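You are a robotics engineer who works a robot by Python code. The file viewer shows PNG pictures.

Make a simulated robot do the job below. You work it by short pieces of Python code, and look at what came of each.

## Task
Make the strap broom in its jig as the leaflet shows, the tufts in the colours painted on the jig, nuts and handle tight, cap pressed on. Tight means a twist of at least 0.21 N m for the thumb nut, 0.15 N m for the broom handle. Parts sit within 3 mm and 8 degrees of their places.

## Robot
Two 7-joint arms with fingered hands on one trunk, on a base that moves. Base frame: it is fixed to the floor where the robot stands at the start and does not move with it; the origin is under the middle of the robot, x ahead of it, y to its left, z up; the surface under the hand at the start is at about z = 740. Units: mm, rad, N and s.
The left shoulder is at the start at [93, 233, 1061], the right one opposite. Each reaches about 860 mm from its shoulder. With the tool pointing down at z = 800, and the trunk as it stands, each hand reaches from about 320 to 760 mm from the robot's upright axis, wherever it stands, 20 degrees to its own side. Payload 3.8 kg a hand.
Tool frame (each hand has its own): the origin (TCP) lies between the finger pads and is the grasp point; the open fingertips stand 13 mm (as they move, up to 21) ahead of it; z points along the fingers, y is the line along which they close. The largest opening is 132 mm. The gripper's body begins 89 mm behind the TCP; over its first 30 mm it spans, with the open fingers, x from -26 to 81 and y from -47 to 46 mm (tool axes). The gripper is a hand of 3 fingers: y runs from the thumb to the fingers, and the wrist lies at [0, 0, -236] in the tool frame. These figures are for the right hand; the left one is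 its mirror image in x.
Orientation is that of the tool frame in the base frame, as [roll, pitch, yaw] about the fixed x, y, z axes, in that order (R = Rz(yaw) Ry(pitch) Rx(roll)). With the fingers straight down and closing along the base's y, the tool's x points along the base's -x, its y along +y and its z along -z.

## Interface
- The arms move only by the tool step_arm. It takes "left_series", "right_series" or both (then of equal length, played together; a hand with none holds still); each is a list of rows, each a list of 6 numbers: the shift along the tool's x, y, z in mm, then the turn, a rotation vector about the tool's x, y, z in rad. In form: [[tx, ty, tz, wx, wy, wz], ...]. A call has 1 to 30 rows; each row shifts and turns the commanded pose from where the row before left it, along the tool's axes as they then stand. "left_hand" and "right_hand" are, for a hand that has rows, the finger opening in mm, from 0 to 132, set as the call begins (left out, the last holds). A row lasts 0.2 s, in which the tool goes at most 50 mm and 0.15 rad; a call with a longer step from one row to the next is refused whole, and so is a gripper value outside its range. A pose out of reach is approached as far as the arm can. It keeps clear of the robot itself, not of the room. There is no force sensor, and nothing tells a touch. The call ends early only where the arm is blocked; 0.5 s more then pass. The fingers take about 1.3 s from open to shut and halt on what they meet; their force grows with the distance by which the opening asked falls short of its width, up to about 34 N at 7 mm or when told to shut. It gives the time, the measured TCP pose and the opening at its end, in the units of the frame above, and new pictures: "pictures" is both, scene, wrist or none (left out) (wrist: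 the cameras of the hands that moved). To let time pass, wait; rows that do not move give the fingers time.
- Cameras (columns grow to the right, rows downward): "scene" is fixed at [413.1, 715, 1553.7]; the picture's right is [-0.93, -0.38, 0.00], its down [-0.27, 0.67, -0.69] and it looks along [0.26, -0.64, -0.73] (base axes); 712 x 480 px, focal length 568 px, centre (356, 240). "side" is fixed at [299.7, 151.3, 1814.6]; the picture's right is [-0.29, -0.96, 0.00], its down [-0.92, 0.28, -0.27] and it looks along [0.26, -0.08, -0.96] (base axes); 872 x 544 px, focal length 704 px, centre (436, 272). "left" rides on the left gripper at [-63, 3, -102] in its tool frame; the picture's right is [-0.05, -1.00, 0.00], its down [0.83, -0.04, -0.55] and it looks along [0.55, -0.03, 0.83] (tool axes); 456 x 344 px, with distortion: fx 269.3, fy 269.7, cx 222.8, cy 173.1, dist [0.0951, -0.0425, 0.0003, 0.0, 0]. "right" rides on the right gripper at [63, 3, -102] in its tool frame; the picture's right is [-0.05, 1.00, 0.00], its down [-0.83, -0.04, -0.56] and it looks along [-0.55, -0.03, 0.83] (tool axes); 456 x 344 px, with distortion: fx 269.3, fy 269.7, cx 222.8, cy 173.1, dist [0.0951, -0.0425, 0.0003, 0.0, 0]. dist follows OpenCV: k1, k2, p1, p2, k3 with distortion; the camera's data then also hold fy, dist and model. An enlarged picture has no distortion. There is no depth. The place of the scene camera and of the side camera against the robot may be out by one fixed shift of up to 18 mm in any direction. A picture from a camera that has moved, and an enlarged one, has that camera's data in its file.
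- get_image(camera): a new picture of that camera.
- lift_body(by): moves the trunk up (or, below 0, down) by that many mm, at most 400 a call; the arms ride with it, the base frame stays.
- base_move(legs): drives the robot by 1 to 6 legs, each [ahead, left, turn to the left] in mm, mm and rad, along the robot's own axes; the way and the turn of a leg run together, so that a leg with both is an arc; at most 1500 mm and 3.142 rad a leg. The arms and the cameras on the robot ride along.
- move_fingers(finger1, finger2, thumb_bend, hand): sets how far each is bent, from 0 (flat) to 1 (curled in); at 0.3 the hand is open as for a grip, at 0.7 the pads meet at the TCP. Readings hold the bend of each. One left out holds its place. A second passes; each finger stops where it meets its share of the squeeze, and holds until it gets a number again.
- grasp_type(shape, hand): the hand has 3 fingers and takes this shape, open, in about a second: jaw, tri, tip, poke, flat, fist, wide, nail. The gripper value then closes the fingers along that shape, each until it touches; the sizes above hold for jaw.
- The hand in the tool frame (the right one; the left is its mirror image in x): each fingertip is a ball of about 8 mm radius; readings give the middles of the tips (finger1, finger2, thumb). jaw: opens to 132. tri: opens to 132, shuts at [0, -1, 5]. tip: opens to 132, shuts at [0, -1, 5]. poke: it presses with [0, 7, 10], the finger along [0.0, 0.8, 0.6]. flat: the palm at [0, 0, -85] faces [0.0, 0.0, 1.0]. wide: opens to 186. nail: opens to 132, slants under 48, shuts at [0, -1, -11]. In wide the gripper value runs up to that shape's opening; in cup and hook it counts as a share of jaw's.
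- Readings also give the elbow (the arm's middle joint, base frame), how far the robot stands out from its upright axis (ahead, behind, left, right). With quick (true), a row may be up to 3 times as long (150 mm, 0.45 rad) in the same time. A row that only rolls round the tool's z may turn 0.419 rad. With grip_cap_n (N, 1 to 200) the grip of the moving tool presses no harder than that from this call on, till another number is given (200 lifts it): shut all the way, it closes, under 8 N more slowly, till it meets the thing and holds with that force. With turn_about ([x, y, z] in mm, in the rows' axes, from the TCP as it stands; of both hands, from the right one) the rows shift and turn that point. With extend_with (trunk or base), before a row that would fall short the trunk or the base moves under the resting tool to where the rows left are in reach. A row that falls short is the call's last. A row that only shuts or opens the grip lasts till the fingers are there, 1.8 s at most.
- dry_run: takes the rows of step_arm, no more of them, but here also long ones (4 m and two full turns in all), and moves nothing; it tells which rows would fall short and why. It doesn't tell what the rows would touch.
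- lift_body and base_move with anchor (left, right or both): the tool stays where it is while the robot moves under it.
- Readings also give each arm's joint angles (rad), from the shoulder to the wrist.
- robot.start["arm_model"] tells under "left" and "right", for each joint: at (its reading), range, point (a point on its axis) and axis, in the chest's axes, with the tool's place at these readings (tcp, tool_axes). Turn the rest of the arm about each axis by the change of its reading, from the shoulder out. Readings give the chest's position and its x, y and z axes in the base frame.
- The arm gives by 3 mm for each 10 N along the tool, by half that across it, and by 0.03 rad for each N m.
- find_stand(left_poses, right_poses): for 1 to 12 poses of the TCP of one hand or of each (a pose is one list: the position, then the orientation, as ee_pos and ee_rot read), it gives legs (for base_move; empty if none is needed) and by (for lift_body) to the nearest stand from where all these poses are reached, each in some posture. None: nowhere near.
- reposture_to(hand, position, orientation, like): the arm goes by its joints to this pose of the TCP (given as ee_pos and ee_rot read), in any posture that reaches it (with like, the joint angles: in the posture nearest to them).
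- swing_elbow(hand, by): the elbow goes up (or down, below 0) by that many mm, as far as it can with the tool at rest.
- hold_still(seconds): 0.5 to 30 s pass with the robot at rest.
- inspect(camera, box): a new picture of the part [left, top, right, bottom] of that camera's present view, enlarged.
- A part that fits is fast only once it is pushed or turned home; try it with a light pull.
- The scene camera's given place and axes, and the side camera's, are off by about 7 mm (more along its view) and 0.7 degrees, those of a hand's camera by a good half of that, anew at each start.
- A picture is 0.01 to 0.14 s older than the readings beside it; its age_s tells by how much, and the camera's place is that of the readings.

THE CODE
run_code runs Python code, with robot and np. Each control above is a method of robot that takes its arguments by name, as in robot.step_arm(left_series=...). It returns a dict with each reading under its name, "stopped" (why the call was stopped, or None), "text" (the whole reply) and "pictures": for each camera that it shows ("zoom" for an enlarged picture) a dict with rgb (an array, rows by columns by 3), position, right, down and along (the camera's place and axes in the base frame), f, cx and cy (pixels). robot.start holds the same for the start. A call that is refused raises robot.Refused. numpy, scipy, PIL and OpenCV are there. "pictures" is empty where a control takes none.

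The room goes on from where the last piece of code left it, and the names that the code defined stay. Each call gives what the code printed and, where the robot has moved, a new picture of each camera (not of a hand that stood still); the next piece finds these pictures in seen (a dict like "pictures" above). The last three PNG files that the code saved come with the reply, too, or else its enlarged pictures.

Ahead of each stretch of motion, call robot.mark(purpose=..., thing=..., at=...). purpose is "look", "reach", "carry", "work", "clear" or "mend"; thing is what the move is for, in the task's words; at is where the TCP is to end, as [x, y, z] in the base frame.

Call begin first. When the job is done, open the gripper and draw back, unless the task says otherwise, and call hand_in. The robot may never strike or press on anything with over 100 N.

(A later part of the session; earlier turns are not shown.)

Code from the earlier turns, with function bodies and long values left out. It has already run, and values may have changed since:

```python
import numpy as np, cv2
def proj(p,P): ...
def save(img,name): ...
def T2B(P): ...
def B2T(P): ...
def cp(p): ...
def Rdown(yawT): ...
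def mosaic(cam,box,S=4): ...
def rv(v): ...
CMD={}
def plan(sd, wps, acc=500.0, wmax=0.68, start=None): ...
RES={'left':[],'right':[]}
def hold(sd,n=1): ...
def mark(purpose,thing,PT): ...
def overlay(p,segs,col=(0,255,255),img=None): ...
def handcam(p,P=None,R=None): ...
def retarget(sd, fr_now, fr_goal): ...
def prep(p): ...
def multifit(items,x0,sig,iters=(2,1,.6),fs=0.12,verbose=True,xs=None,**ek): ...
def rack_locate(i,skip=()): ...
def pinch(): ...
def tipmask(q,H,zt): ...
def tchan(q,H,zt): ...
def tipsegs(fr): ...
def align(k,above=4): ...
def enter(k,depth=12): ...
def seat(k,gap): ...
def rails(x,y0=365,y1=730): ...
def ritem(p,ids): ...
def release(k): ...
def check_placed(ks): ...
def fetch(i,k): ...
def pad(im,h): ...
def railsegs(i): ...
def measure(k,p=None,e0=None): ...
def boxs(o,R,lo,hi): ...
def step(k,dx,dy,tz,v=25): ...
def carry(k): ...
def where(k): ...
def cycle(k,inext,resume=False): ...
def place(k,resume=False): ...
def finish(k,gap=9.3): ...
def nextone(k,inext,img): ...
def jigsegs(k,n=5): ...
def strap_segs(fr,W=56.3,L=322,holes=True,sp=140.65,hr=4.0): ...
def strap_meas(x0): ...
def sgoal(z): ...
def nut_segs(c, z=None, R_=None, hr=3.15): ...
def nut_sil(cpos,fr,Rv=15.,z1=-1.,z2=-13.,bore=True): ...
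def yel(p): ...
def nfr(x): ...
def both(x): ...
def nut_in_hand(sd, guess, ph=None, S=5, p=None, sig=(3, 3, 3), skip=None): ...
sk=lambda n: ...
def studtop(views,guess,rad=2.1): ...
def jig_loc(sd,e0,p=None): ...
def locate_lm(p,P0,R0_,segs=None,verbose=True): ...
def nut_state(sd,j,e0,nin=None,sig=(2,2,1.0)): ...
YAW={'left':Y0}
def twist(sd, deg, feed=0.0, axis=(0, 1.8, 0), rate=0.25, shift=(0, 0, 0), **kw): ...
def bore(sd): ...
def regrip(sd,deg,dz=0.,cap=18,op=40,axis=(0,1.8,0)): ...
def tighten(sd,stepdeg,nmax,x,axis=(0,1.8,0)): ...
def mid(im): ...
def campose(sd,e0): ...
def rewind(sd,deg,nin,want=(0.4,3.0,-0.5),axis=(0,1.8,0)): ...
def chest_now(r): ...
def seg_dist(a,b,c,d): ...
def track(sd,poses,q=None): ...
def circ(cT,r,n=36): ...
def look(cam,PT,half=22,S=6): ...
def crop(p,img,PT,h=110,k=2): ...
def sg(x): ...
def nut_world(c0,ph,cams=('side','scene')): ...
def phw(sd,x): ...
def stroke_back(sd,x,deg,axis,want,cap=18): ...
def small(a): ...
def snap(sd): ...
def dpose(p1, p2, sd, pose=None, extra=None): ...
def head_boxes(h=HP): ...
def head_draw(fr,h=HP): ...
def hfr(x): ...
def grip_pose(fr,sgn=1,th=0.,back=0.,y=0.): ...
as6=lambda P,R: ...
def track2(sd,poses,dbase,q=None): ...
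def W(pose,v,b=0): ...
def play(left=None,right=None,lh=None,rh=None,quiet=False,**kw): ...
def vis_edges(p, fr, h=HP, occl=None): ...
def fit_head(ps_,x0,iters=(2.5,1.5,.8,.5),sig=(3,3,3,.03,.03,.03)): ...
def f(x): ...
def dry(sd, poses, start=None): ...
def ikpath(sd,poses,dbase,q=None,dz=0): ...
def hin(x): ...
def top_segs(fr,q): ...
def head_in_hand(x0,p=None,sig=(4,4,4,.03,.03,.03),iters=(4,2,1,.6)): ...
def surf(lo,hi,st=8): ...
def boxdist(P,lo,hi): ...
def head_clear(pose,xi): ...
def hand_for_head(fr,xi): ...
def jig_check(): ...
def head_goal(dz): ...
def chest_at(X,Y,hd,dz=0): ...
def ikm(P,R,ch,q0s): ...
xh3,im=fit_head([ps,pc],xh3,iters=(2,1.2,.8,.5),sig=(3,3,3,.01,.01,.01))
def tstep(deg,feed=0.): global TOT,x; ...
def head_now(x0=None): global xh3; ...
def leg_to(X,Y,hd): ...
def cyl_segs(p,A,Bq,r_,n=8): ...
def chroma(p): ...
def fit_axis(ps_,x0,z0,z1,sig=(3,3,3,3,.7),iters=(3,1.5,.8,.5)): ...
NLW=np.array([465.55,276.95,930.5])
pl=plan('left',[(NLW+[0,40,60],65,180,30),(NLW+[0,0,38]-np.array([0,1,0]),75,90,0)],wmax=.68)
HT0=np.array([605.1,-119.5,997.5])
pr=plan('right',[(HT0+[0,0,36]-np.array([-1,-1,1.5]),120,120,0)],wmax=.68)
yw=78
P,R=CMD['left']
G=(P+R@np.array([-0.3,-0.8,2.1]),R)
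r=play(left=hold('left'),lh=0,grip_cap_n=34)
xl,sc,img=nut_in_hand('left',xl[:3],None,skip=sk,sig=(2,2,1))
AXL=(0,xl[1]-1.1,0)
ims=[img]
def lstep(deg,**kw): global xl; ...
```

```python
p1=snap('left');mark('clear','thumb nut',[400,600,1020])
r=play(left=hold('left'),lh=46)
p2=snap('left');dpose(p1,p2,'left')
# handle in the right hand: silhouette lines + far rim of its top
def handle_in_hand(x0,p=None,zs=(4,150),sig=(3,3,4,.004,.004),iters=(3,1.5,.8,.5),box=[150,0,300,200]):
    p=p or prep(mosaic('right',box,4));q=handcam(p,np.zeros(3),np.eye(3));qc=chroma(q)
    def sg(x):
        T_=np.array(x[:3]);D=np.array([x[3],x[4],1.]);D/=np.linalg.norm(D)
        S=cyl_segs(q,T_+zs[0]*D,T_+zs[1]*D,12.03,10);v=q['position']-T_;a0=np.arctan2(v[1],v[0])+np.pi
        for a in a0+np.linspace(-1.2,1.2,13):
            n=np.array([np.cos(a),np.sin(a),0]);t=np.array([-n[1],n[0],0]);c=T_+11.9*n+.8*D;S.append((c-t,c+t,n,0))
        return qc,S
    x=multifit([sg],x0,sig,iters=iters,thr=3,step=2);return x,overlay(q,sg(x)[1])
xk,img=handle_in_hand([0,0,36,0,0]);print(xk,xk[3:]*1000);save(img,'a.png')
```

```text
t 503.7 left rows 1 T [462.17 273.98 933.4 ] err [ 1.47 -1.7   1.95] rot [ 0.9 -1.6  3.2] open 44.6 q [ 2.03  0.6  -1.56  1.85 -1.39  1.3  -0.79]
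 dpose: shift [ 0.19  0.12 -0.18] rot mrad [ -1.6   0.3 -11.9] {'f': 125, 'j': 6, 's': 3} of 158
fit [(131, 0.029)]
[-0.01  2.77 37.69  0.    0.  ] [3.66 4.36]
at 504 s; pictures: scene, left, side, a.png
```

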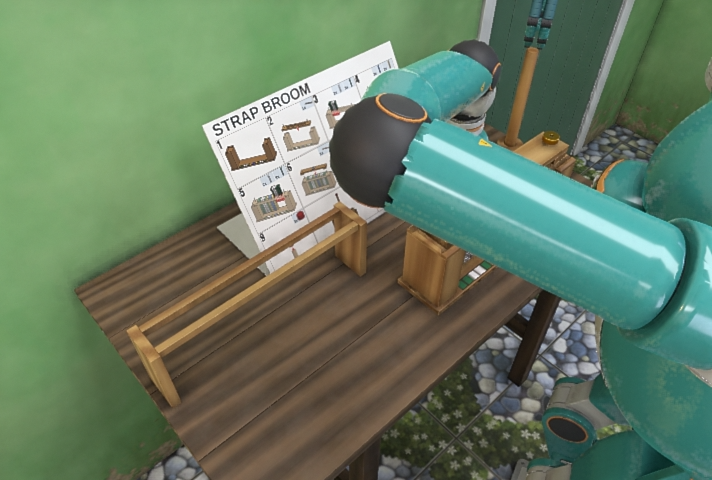

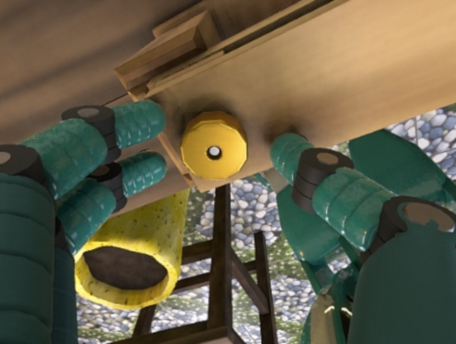

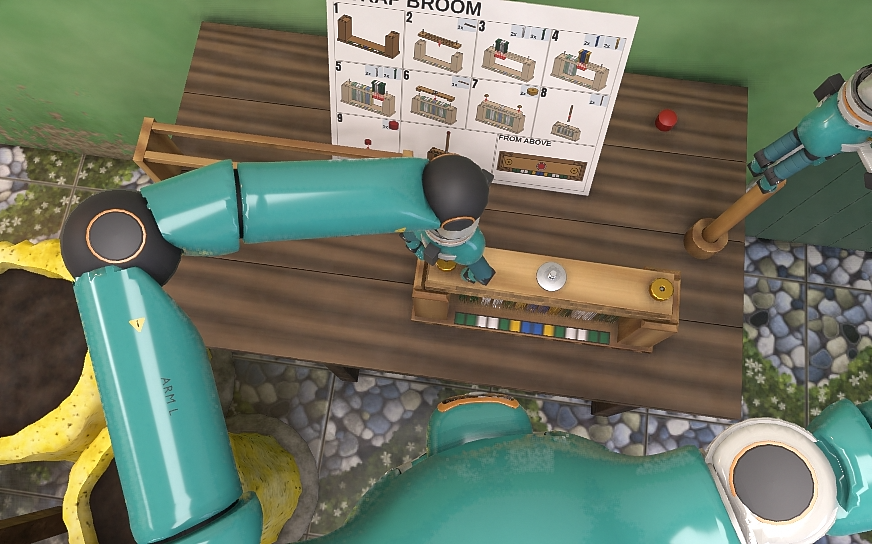

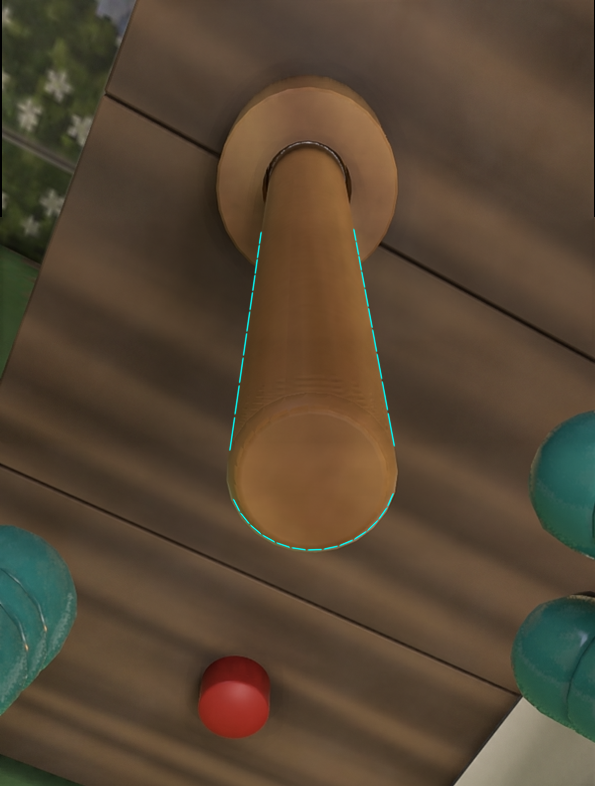

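```python
P0=B2T(CMD['left'][0]);yl=YAW['left']
pl=plan('left',[(P0+[0,0,40],yl,90,15),(P0+[-10,70,85],yl-5,200,30),(np.array([420,620,1020.]),30,200,0)]);YAW['left']=30
P,R=CMD['right'];top=P+R@xk[:3];Rn=R@rv([-xk[4]*.7,xk[3]*.7,0])
G=(top-Rn@np.array([0.2,1.0,-30]),Rn)
pr=plan('right',[W((G[0]+[0,0,45],Rn),40,8),W(G,50)])
mark('reach','broom handle',B2T(G[0]))
print(dry('left',pl),dry('right',pr))
r=play(left=pl,right=pr)
xk,img=handle_in_hand([0.2,1,-30,0,0],zs=(4,200),box=[150,0,310,260]);print(xk,xk[3:]*1000,r['right_fingertips']);save(img,'a.png')
```

```text
every row is in reach
left fingertips at the last pose, as now bent (base frame): [[674.0, 372.0, 1016.0], [673.0, 396.0, 1016.0], [612.0, 378.0, 1017.0]] every row is in reach
right fingertips at the last pose, as now bent (base frame): [[483.0, -331.0, 962.0], [507.0, -330.0, 962.0], [500.0, -399.0, 963.0]]
t 506.7 left rows 13 T [ 419.98  616.66 1020.8 ] err [-0.02 -3.34  0.8 ] rot [-7.1 -3.7  8.7] open 45.1 q [ 1.87  1.46 -1.43  1.83 -1.29  1.54 -2.21]
t 506.7 right rows 13 T [ 605.15 -119.34  968.1 ] err [-0.13 -2.53  3.8 ] rot [-2.7 -4.5 -3.9] open 52.2 q [ 1.62  1.92 -1.44  2.    1.81 -1.37 -1.29]
fit [(171, 0.026)]
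[  0.29   0.62 -30.26   0.     0.  ] [2.8  4.83] [[12.1, 34.5, 4.6], [-11.6, 34.0, 5.0], [-0.1, -35.3, 4.0]]
at 507 s; pictures: scene, right, left, side, a.png
```

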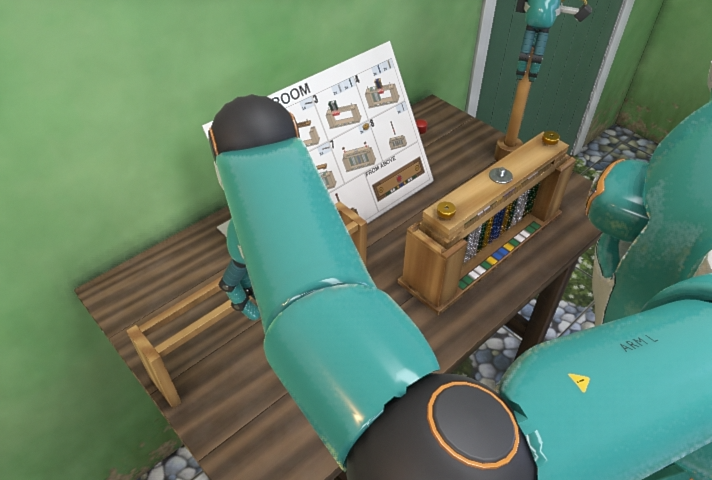

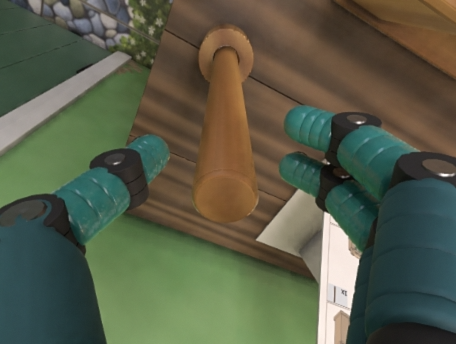

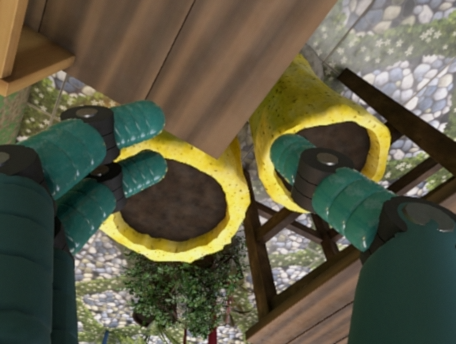

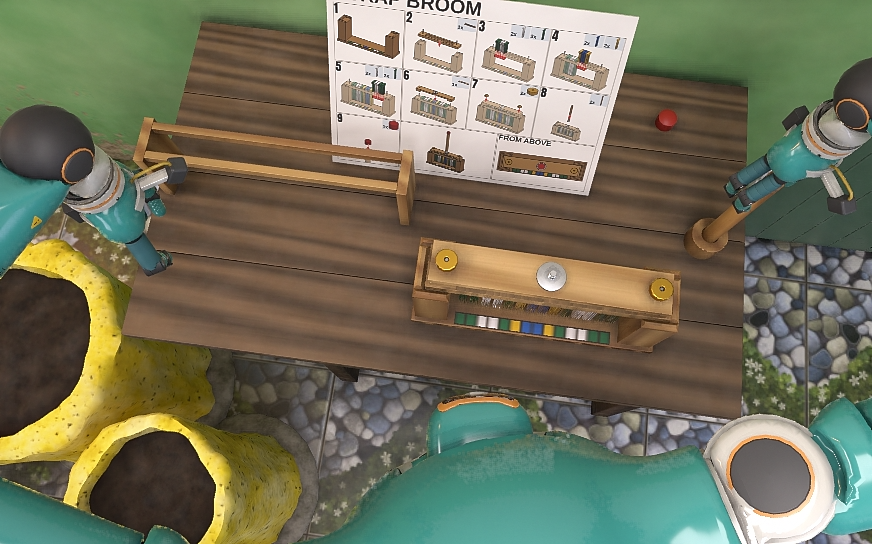

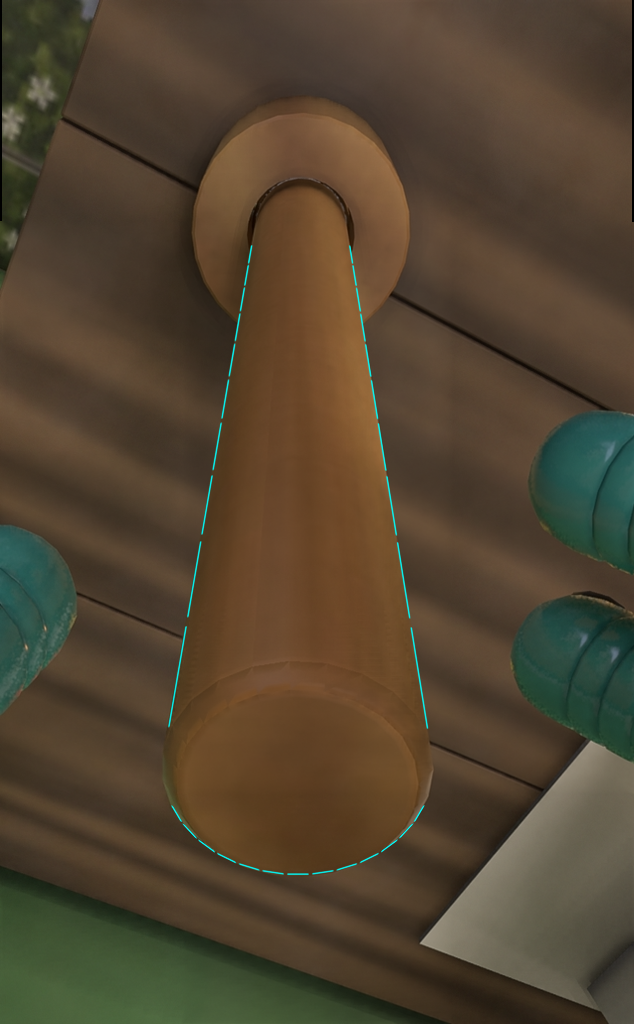

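```python
r=play(right=hold('right'),rh=0,grip_cap_n=25);print(r['right_fingertips'])
xk,img=handle_in_hand(xk,zs=(4,200),box=[150,0,310,260],sig=(3,3,3,.02,.02));print(xk,xk[3:]*1000);save(img,'a.png')
```

```text
t 509.0 right rows 1 T [ 605.16 -119.12  967.7 ] err [-0.13 -2.3   3.4 ] rot [-2.2 -5.4 -3.9] open 16.3 q [ 1.62  1.92 -1.44  2.    1.81 -1.37 -1.29]
[[12.4, 18.3, 4.5], [-12.1, 15.7, 5.7], [0.3, -13.0, 3.7]]
fit [(157, 0.036)]
[  0.85   5.84 -31.12  -0.    -0.02] [ -0.06 -20.25]
at 509 s; pictures: scene, right, side, a.png
```

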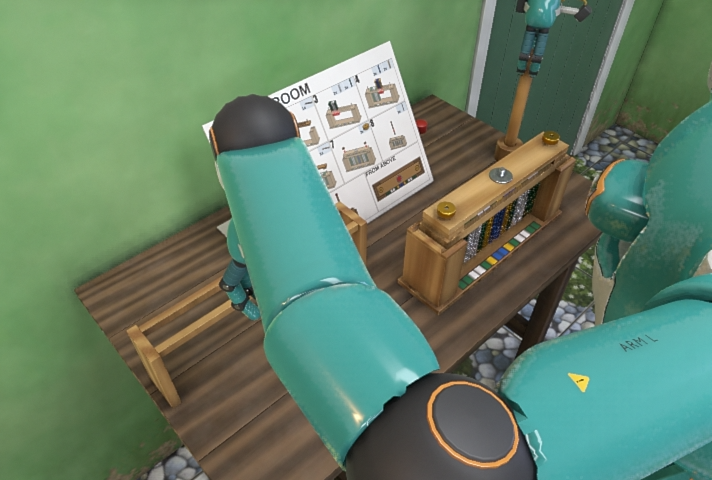

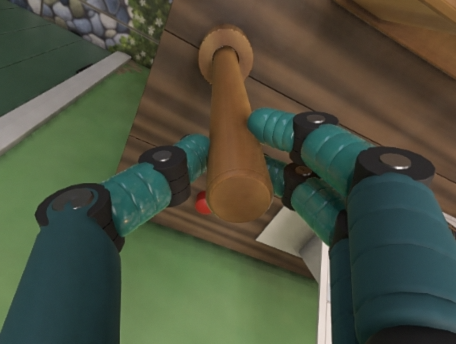

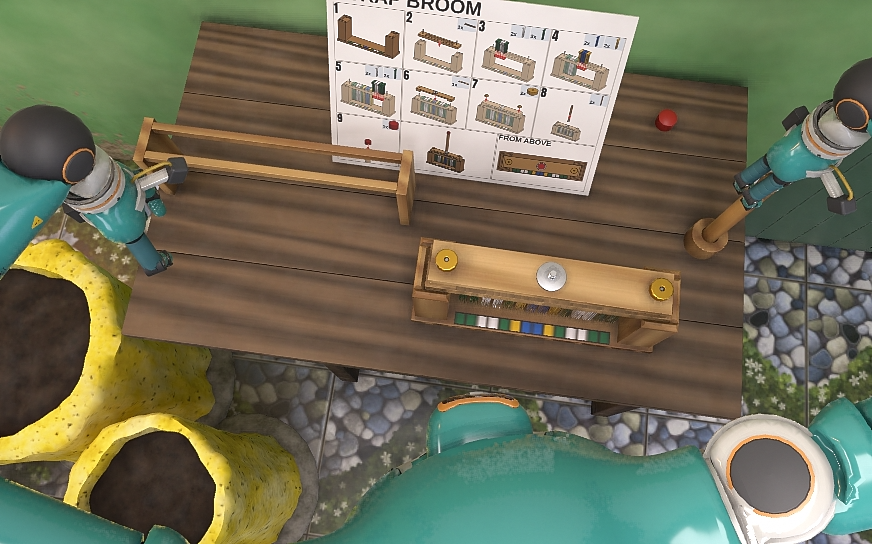

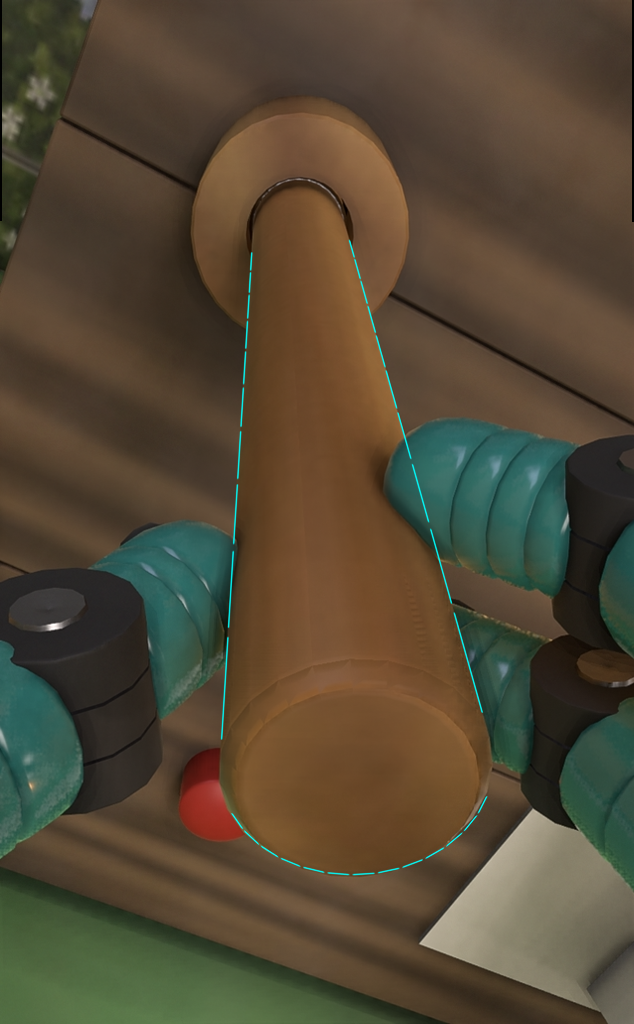

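```python
P,R=CMD['right'];D=R@np.array([xk[3]*.5,xk[4]*.5,1.]);G=(P-60*D,R)
mark('carry','broom handle',[465,137,1148])
r=play(right=plan('right',[W(G,55)],acc=200));print(r['right_fingertips'])
xk,img=handle_in_hand(xk,zs=(4,200),box=[150,0,310,260],sig=(3,3,3,.03,.03));print(xk,xk[3:]*1000);save(img,'a.png')
c=np.array([605,-119,805.]);pp=[look(cam,c,30) for cam in('side','scene')]
save(np.hstack([crop(p,p['rgb'],c,170,2) for p in pp]),'b.png')
```

```text
t 510.7 right rows 7 T [ 605.28 -117.74 1027.2 ] err [ 0.08 -1.36  2.9 ] rot [-4.  -6.4 -3.9] open 15.6 q [ 1.69  1.93 -1.33  1.97  1.88 -1.54 -1.3 ]
[[12.4, 18.3, 4.5], [-12.1, 15.7, 5.7], [0.3, -13.0, 3.7]]
fit [(165, 0.027)]
[  0.46   6.35 -30.89   0.01  -0.03] [ 10.01 -33.37]
at 511 s; pictures: scene, right, side, a.png, b.png
```

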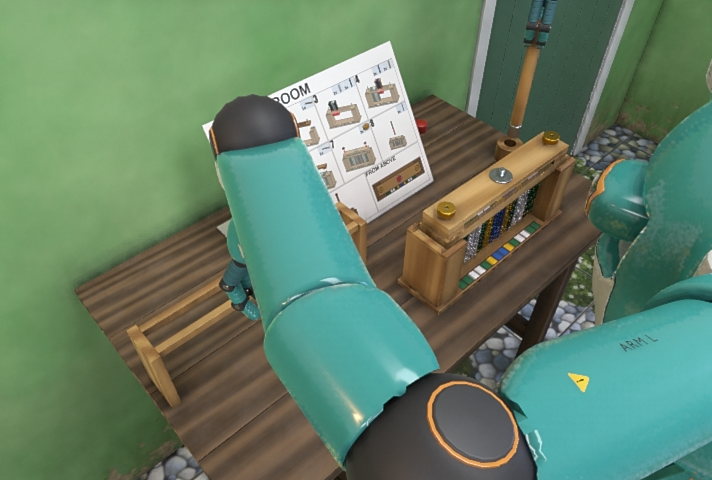

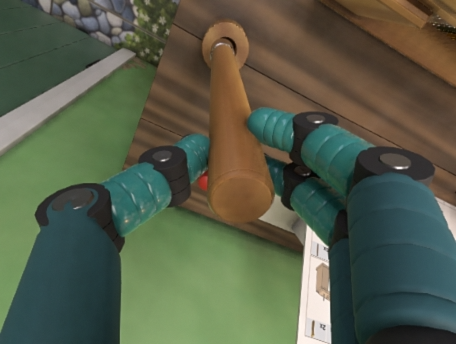

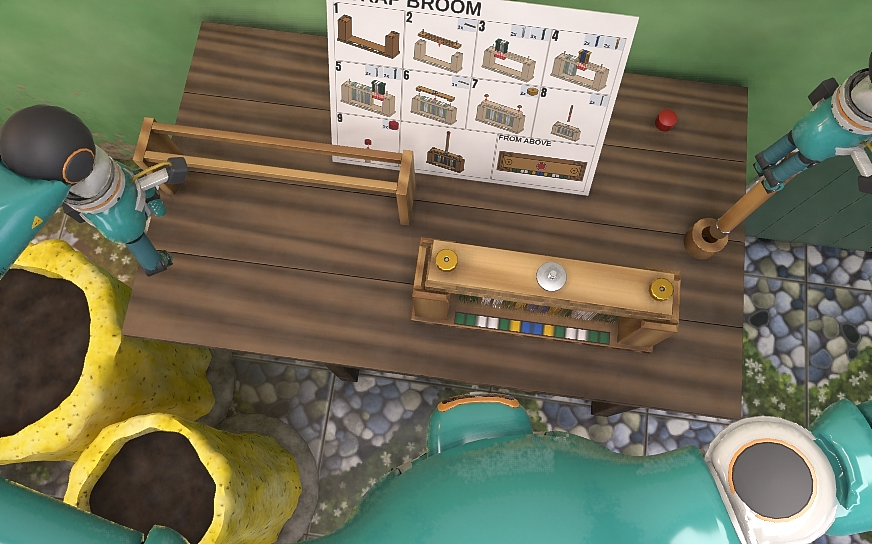

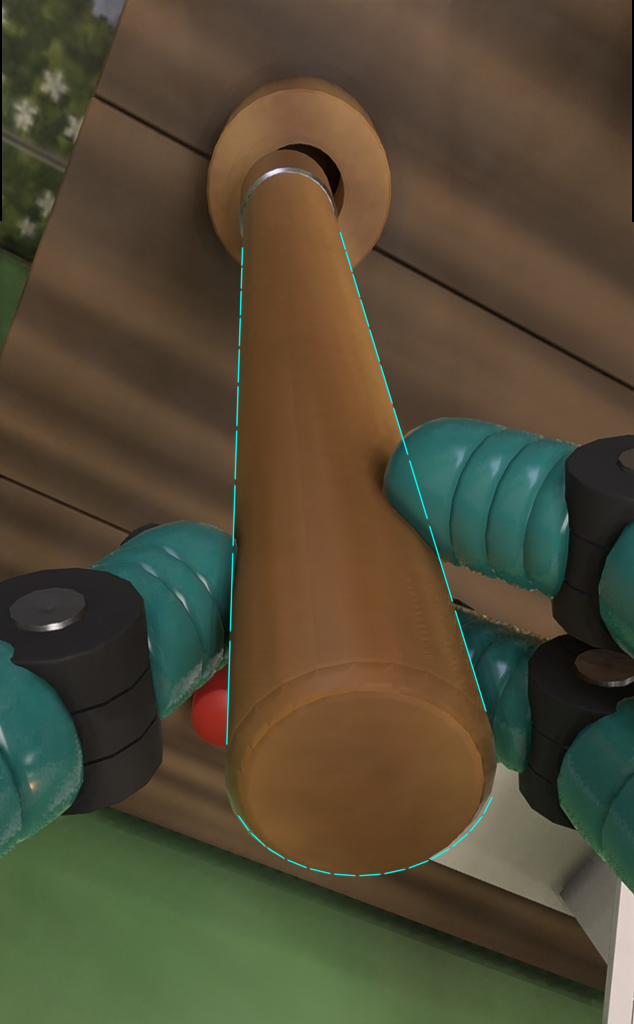

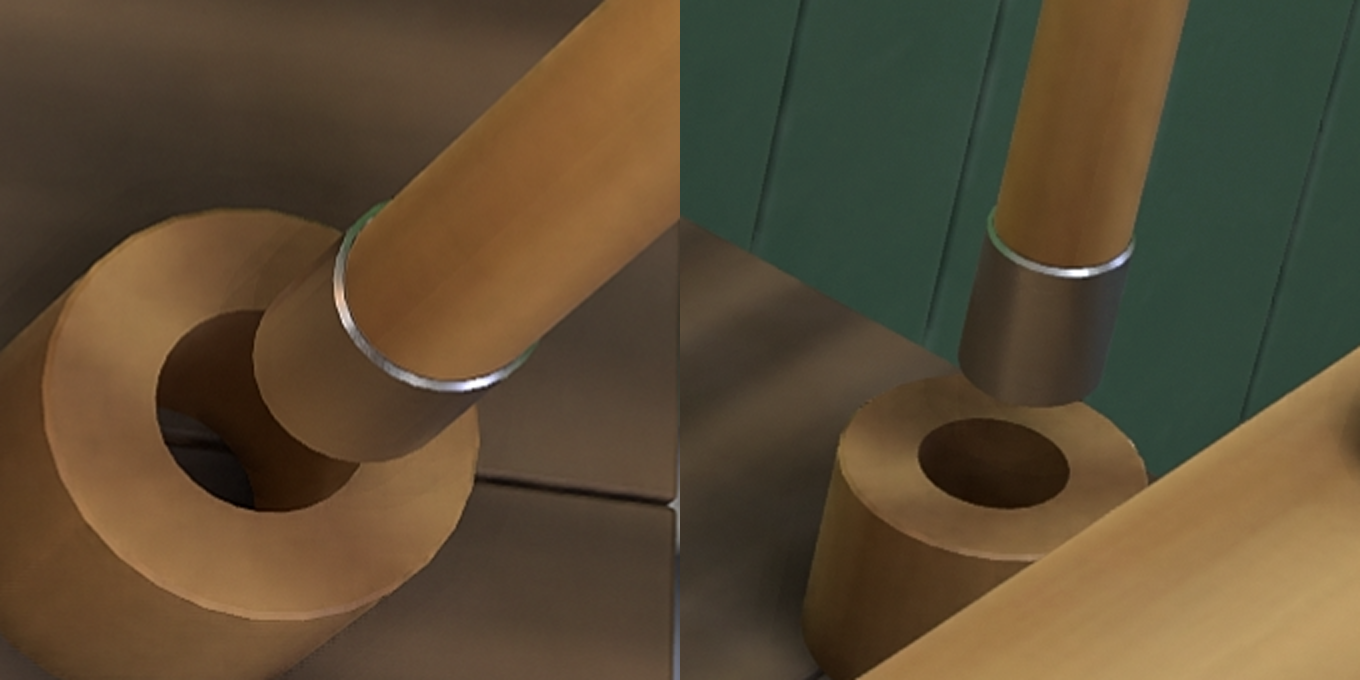

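```python
def hand_for_handle(xk,bottomT,yaw):
    D=np.array([xk[3],xk[4],1.]);D/=np.linalg.norm(D);ax=np.cross(D,[0,0,1.]);Rt=Rdown(yaw)@rv(ax)
    return T2B(bottomT)-Rt@(xk[:3]+260*D),Rt
head_now();o,Rh=hfr(xh3);CS=B2T(o+Rh@np.array([0,0,17.5]));print(CS)
yw=240;eR=np.array([0,-1,3.])
w1=hand_for_handle(xk,np.array([590,-95,915.])-eR,150);w2=hand_for_handle(xk,np.array([520,40,965.])-eR,200);w3=hand_for_handle(xk,CS+[0,0,12]-eR,yw)
pr=plan('right',[W(w1,160,50),W(w2,160,40),W(w3,110)],acc=300)
t=track('right',pr)
for i in list(range(0,len(pr),3))+[len(pr)-1]:
    P,R=pr[i];print(B2T(P+R@(xk[:3]+260*np.array([xk[3],xk[4],1]))).round(),t[i][0],t[i][1][3].round())
print(len(pr),dry('right',pr))
```

```text
fit [(408, 0.076), (438, 0.141)]
head [464.63 137.17 915.32] [  0.1  -1.9 -12.2]
[464.6  137.17 932.82]
[ 602. -118.  801.] [ 1.69  1.93 -1.33  1.96  1.89 -1.55 -1.33] [ 377. -308. 1263.]
[ 594. -101.  876.] [ 1.82  1.89 -1.22  1.88  1.98 -1.78 -1.62] [ 386. -301. 1269.]
[571. -58. 925.] [ 1.92  1.78 -1.13  1.87  2.06 -1.92 -1.84] [ 412. -281. 1277.]
[539.   4. 948.] [ 2.    1.62 -1.06  1.93  2.14 -1.96 -1.97] [ 447. -246. 1287.]
[507.  63. 957.] [ 2.04  1.44 -1.02  1.96  2.2  -1.96 -2.13] [ 479. -200. 1297.]
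[476. 118. 946.] [ 2.05  1.26 -0.98  2.01  2.2  -1.91 -2.3 ] [ 506. -149. 1299.]
[465. 138. 942.] [ 2.06  1.19 -0.97  2.01  2.19 -1.9  -2.37] [ 514. -127. 1299.]
18 every row is in reach
right fingertips at the last pose, as now bent (base frame): [[475.0, -89.0, 1168.0], [463.0, -69.0, 1168.0], [494.0, -62.0, 1169.0]]
at 511 s; pictures: scene, side, 2113_zoom.png, 2114_zoom.png, 2115_zoom.png
```

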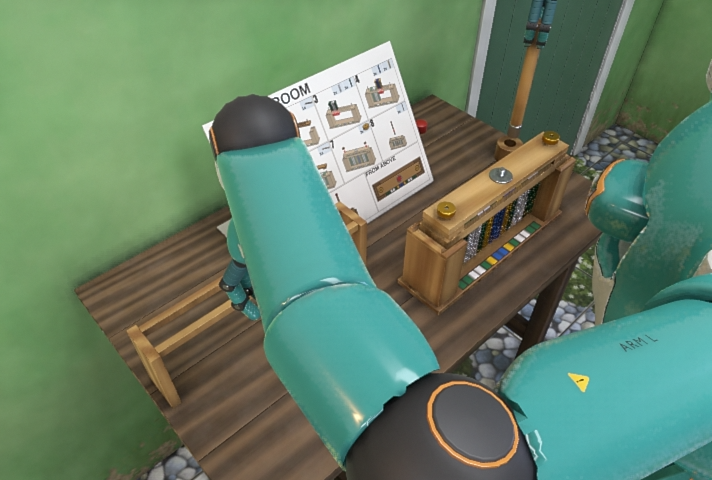

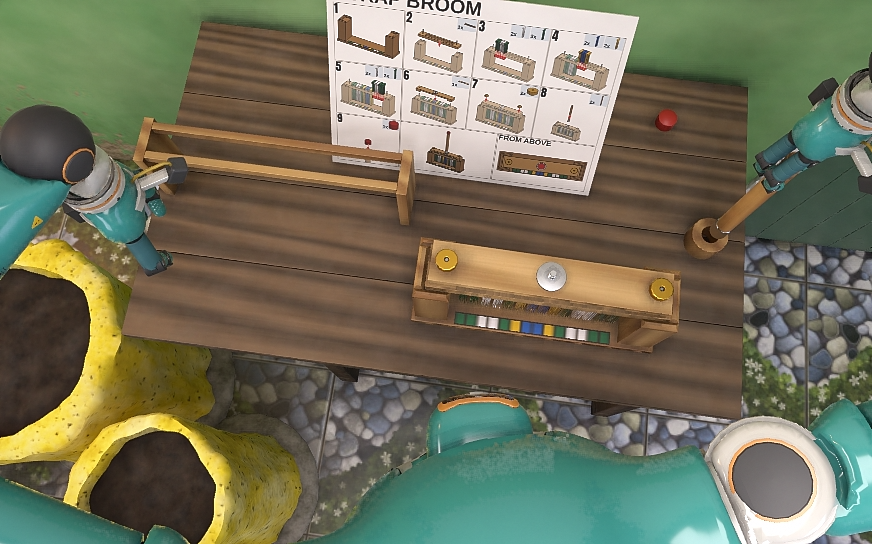

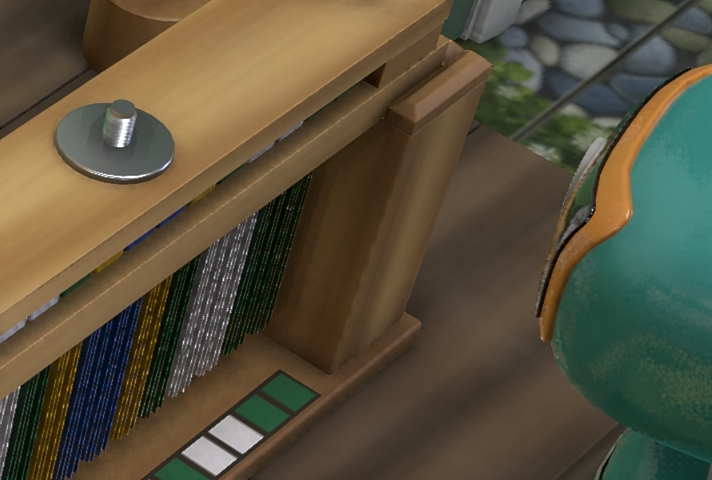

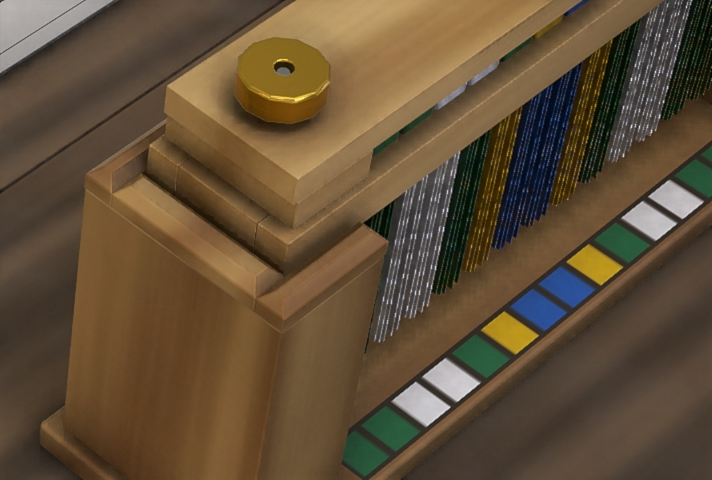

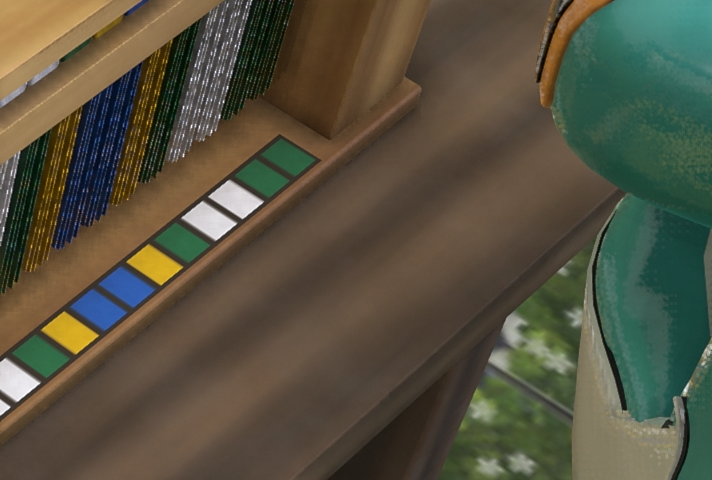

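```python
yw=250;w3=hand_for_handle(xk,CS+[0,0,14]-eR,yw)
pr=plan('right',[W(w1,160,50),W(w2,160,40),W(w3,110)],acc=300)
r=play(right=pr);YAW['right']=yw
print([l for l in r['text'].split('\n') if 'allow' in l or 'elbow' in l])
xk,img=handle_in_hand(xk,zs=(4,200),box=[150,0,310,260],sig=(3,3,3,.03,.03));print(xk,xk[3:]*1000)
def handle_world(x0,ztop=150,iters=(4,2,1,.5),sig=(4,4,4,.02,.02)):
    # bottom centre (T) and lean of the handle from the two fixed cameras
    ps_=[]
    for cam in('side','scene'):
        p0=cp(dict(robot.get_image(camera=cam)['pictures'][cam],cam=cam));uv=proj(p0,T2B(np.array([x0[:3],np.array(x0[:3])+[0,0,ztop]])))
        ps_.append(prep(cp(mosaic(cam,[int(uv[:,0].min()-22),int(uv[:,1].min()-18),int(uv[:,0].max()+22),int(uv[:,1].max()+24)],6))))
    def mk(p,part):
        pc_=chroma(p)
        def it(x):
            B0=T2B(x[:3]);D=T2B(np.array([x[3],x[4],1.]));D/=np.linalg.norm(D)
            if part=='wood': return pc_,cyl_segs(p,B0+36*D,B0+ztop*D,12.03,8)
            S=cyl_segs(p,B0+2*D,B0+28*D,13.0,3);v=p['position']-B0;a0=np.arctan2(v[1],v[0])
            for a in a0+np.linspace(-1.3,1.3,13):
                n=np.array([np.cos(a),np.sin(a),0]);t=np.array([-n[1],n[0],0]);c=B0+12.9*n+.4*D;S.append((c-t,c+t,n,0))
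            return p,S
        return it
    its=[mk(p,part) for p in ps_ for part in('wood','fer')]
    x=multifit(its,x0,sig,iters=iters,thr=4,step=2)
    ims_=[overlay(p,its[2*k](x)[1]+its[2*k+1](x)[1]+circ(CS,4)[::3]) for k,p in enumerate(ps_)]
    h=max(i_.shape[0] for i_ in ims_);im=np.hstack([cv2.copyMakeBorder(i_,0,h-i_.shape[0],0,0,cv2.BORDER_CONSTANT) for i_ in ims_])
    print('handle bottom - stud top',x[:3]-CS,'lean mrad',(x[3:]*1000).round(1));return x,im
xw,im=handle_world([*(CS+[0,0,14]),0,0]);save(im,'a.png');save(img,'b.png')
```

```text
t 515.1 right rows 19 T [ 465.26  143.19 1172.2 ] err [-0.42 -0.23 -0.54] rot [-2.3 -5.6 -4.6] open 15.4 q [ 2.09  1.19 -1.    2.01  2.2  -1.9  -2.54]
['left_elbow: [421.2, 584.7, 1258.6]', 'right_elbow: [408.7, -334.0, 1304.7]', "right joints allow a turn about the tool's z of: [5.934, -0.524]"]
fit [(172, 0.061)]
[  0.84   5.66 -31.18   0.01  -0.02] [  8.23 -21.55]
fit [(94, 0.038), (40, 0.046), (92, 0.049), (38, 0.034)]
handle bottom - stud top [ 0.91  0.34 11.72] lean mrad [ 2.5 10.5]
at 515 s; pictures: scene, right, side, a.png, b.png
```

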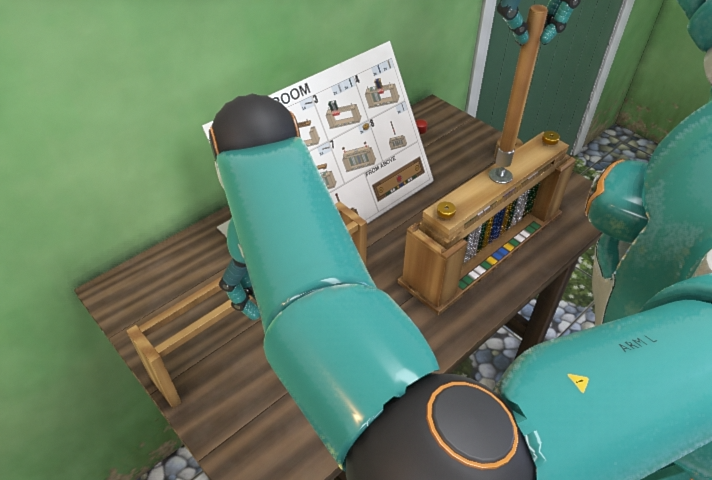

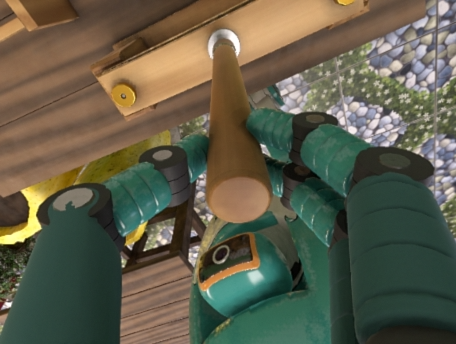

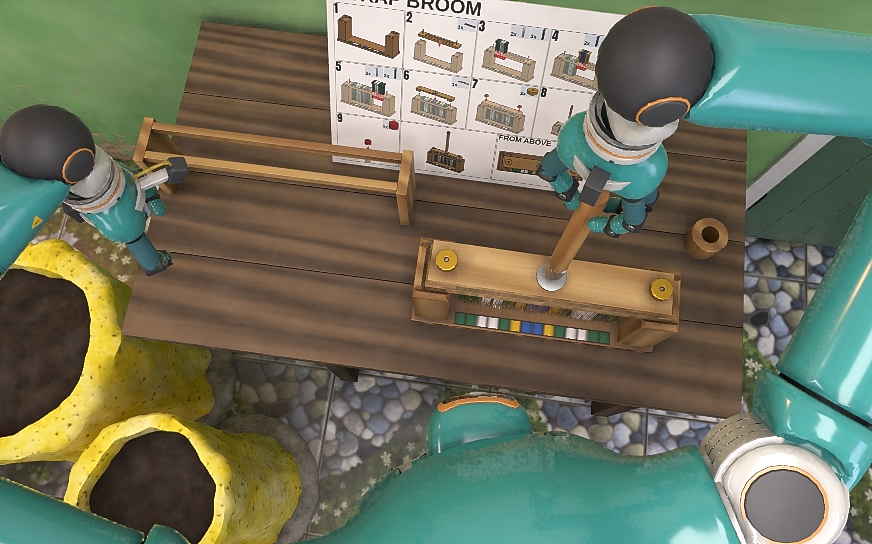

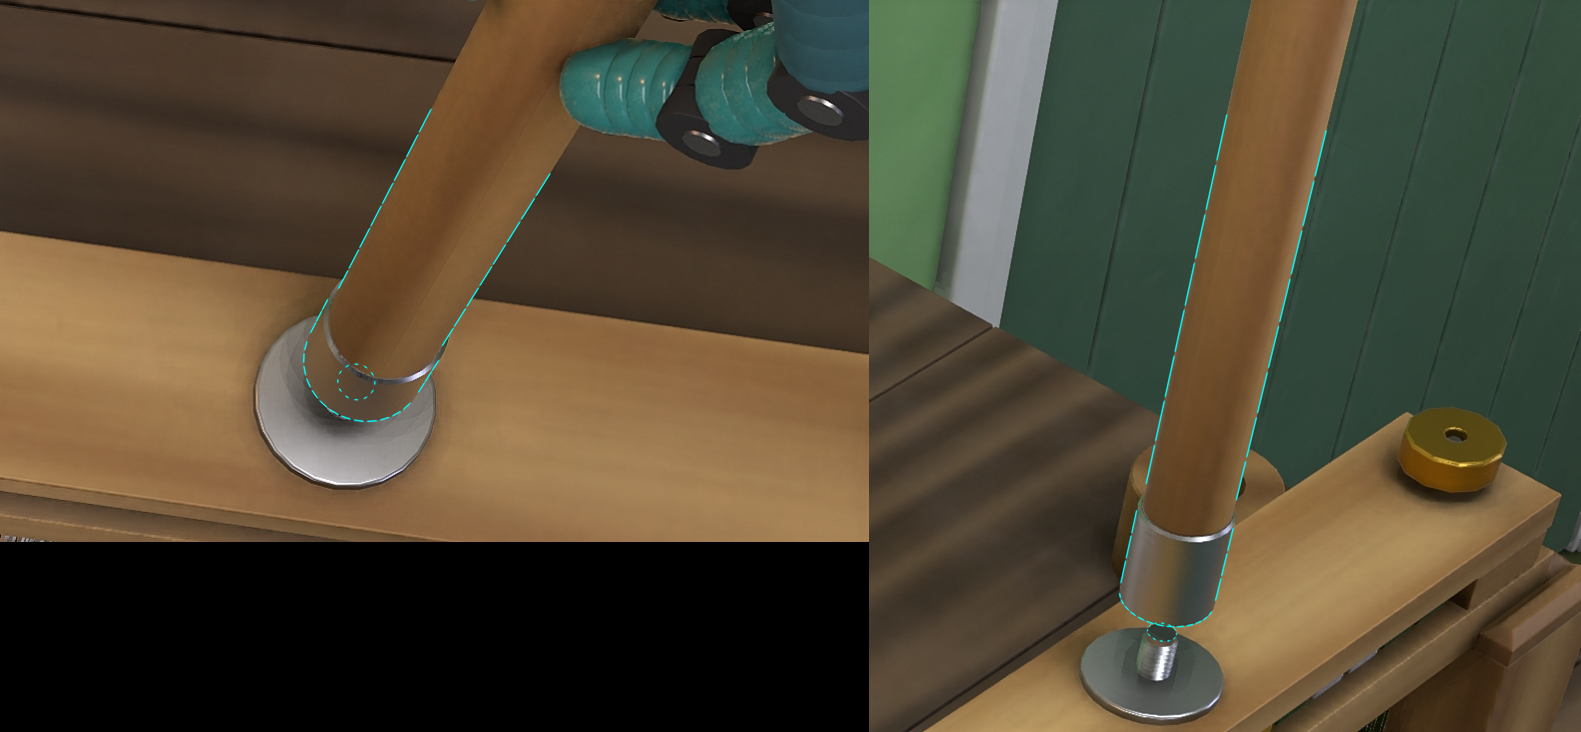

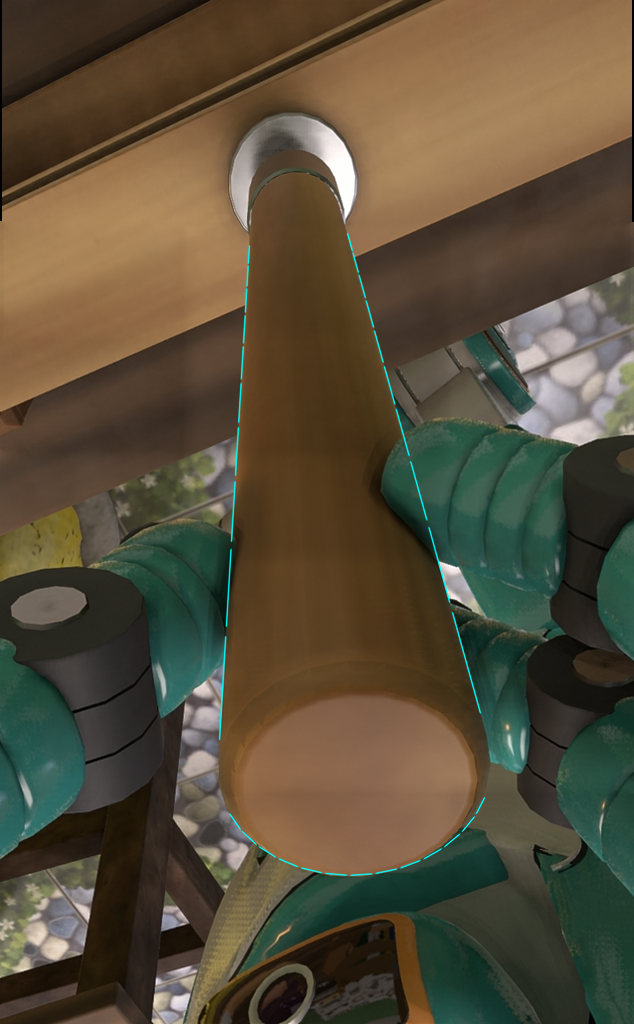

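```python
def hframe(x):
    D=T2B(np.array([x[3],x[4],1.]));D/=np.linalg.norm(D);return T2B(x[:3]),rv(np.cross([0,0,1.],D))
G=retarget('right',hframe(xw),(T2B(CS+[0,0,2.5]),np.eye(3)))
r=play(right=plan('right',[(*G,12,0)],acc=100))
xw,im=handle_world([*(CS+[0,0,2.5]),0,0],iters=(3,1.5,.8,.5));save(im,'a.png')
```

```text
t 516.4 right rows 5 T [ 463.67  140.01 1165.3 ] err [-0.55 -0.69  1.74] rot [-4.3 -6.1 -3.7] open 15.4 q [ 2.08  1.21 -1.    2.04  2.19 -1.88 -2.54]
fit [(95, 0.043), (39, 0.047), (86, 0.055), (38, 0.02)]
handle bottom - stud top [ 0.14 -1.41  3.65] lean mrad [-1.4  5.8]
at 516 s; pictures: scene, right, side, a.png
```

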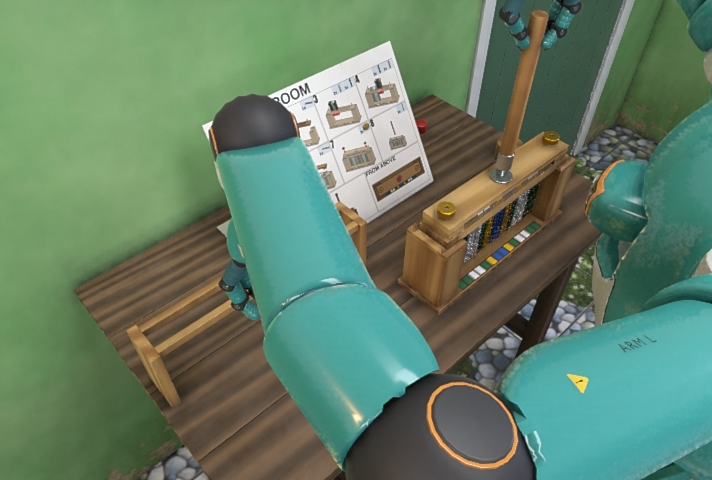

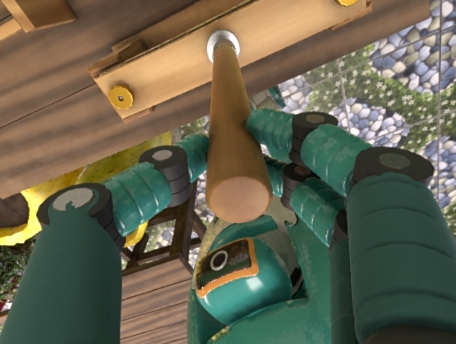

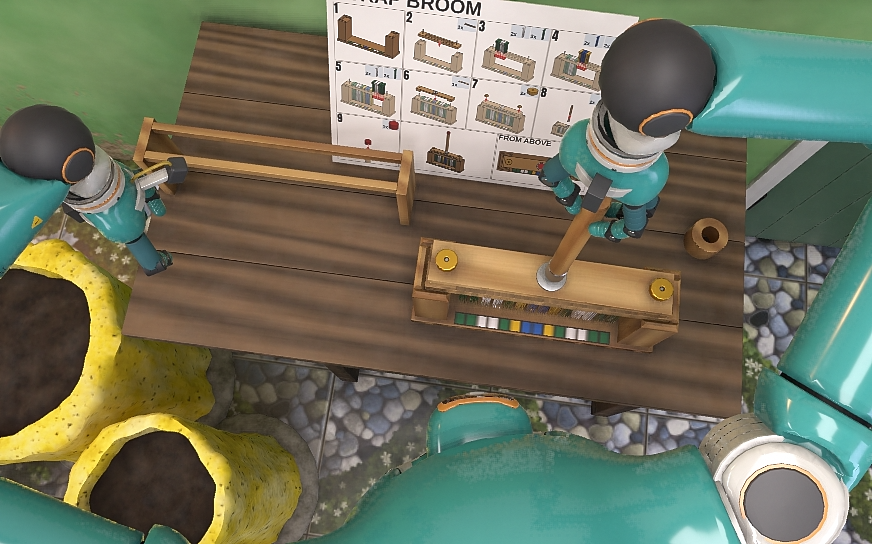

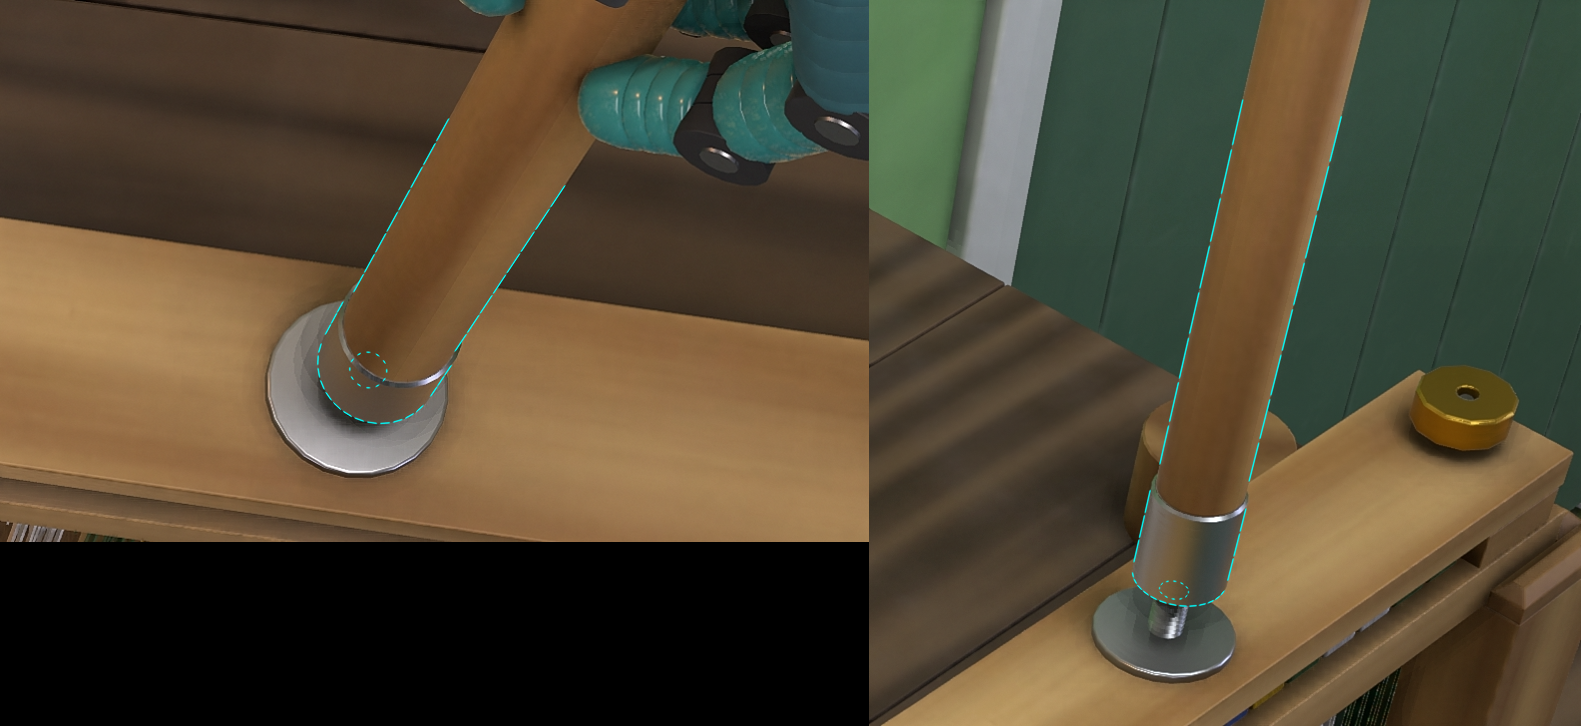

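```python
P,R=CMD['right'];G=B2T(P)+[-0.1,1.25,0]
r=play(right=plan('right',[(G-[0,0,1],R,5,0.3),(G-[0,0,9],R,9,0)],acc=100))
xw,im=handle_world([*(CS+[0,0,-5]),0,0],iters=(3,1.5,.8,.5));save(im,'a.png')
xk,img=handle_in_hand(xk,zs=(4,200),box=[150,0,310,260],sig=(3,3,3,.03,.03));print(xk,xk[3:]*1000)
```

```text
t 518.3 right rows 7 T [ 464.16  142.01 1156.3 ] err [0.05 0.06 1.74] rot [-1.3 -0.9 -4.7] open 15.5 q [ 2.05  1.21 -1.    2.06  2.18 -1.86 -2.54]
fit [(96, 0.045), (36, 0.059), (91, 0.063), (37, 0.034)]
handle bottom - stud top [-0.27  0.51 -5.38] lean mrad [1.6 3.9]
fit [(172, 0.065)]
[  0.83   5.44 -31.3    0.01  -0.02] [  9.74 -18.16]
at 518 s; pictures: scene, right, side, a.png
```

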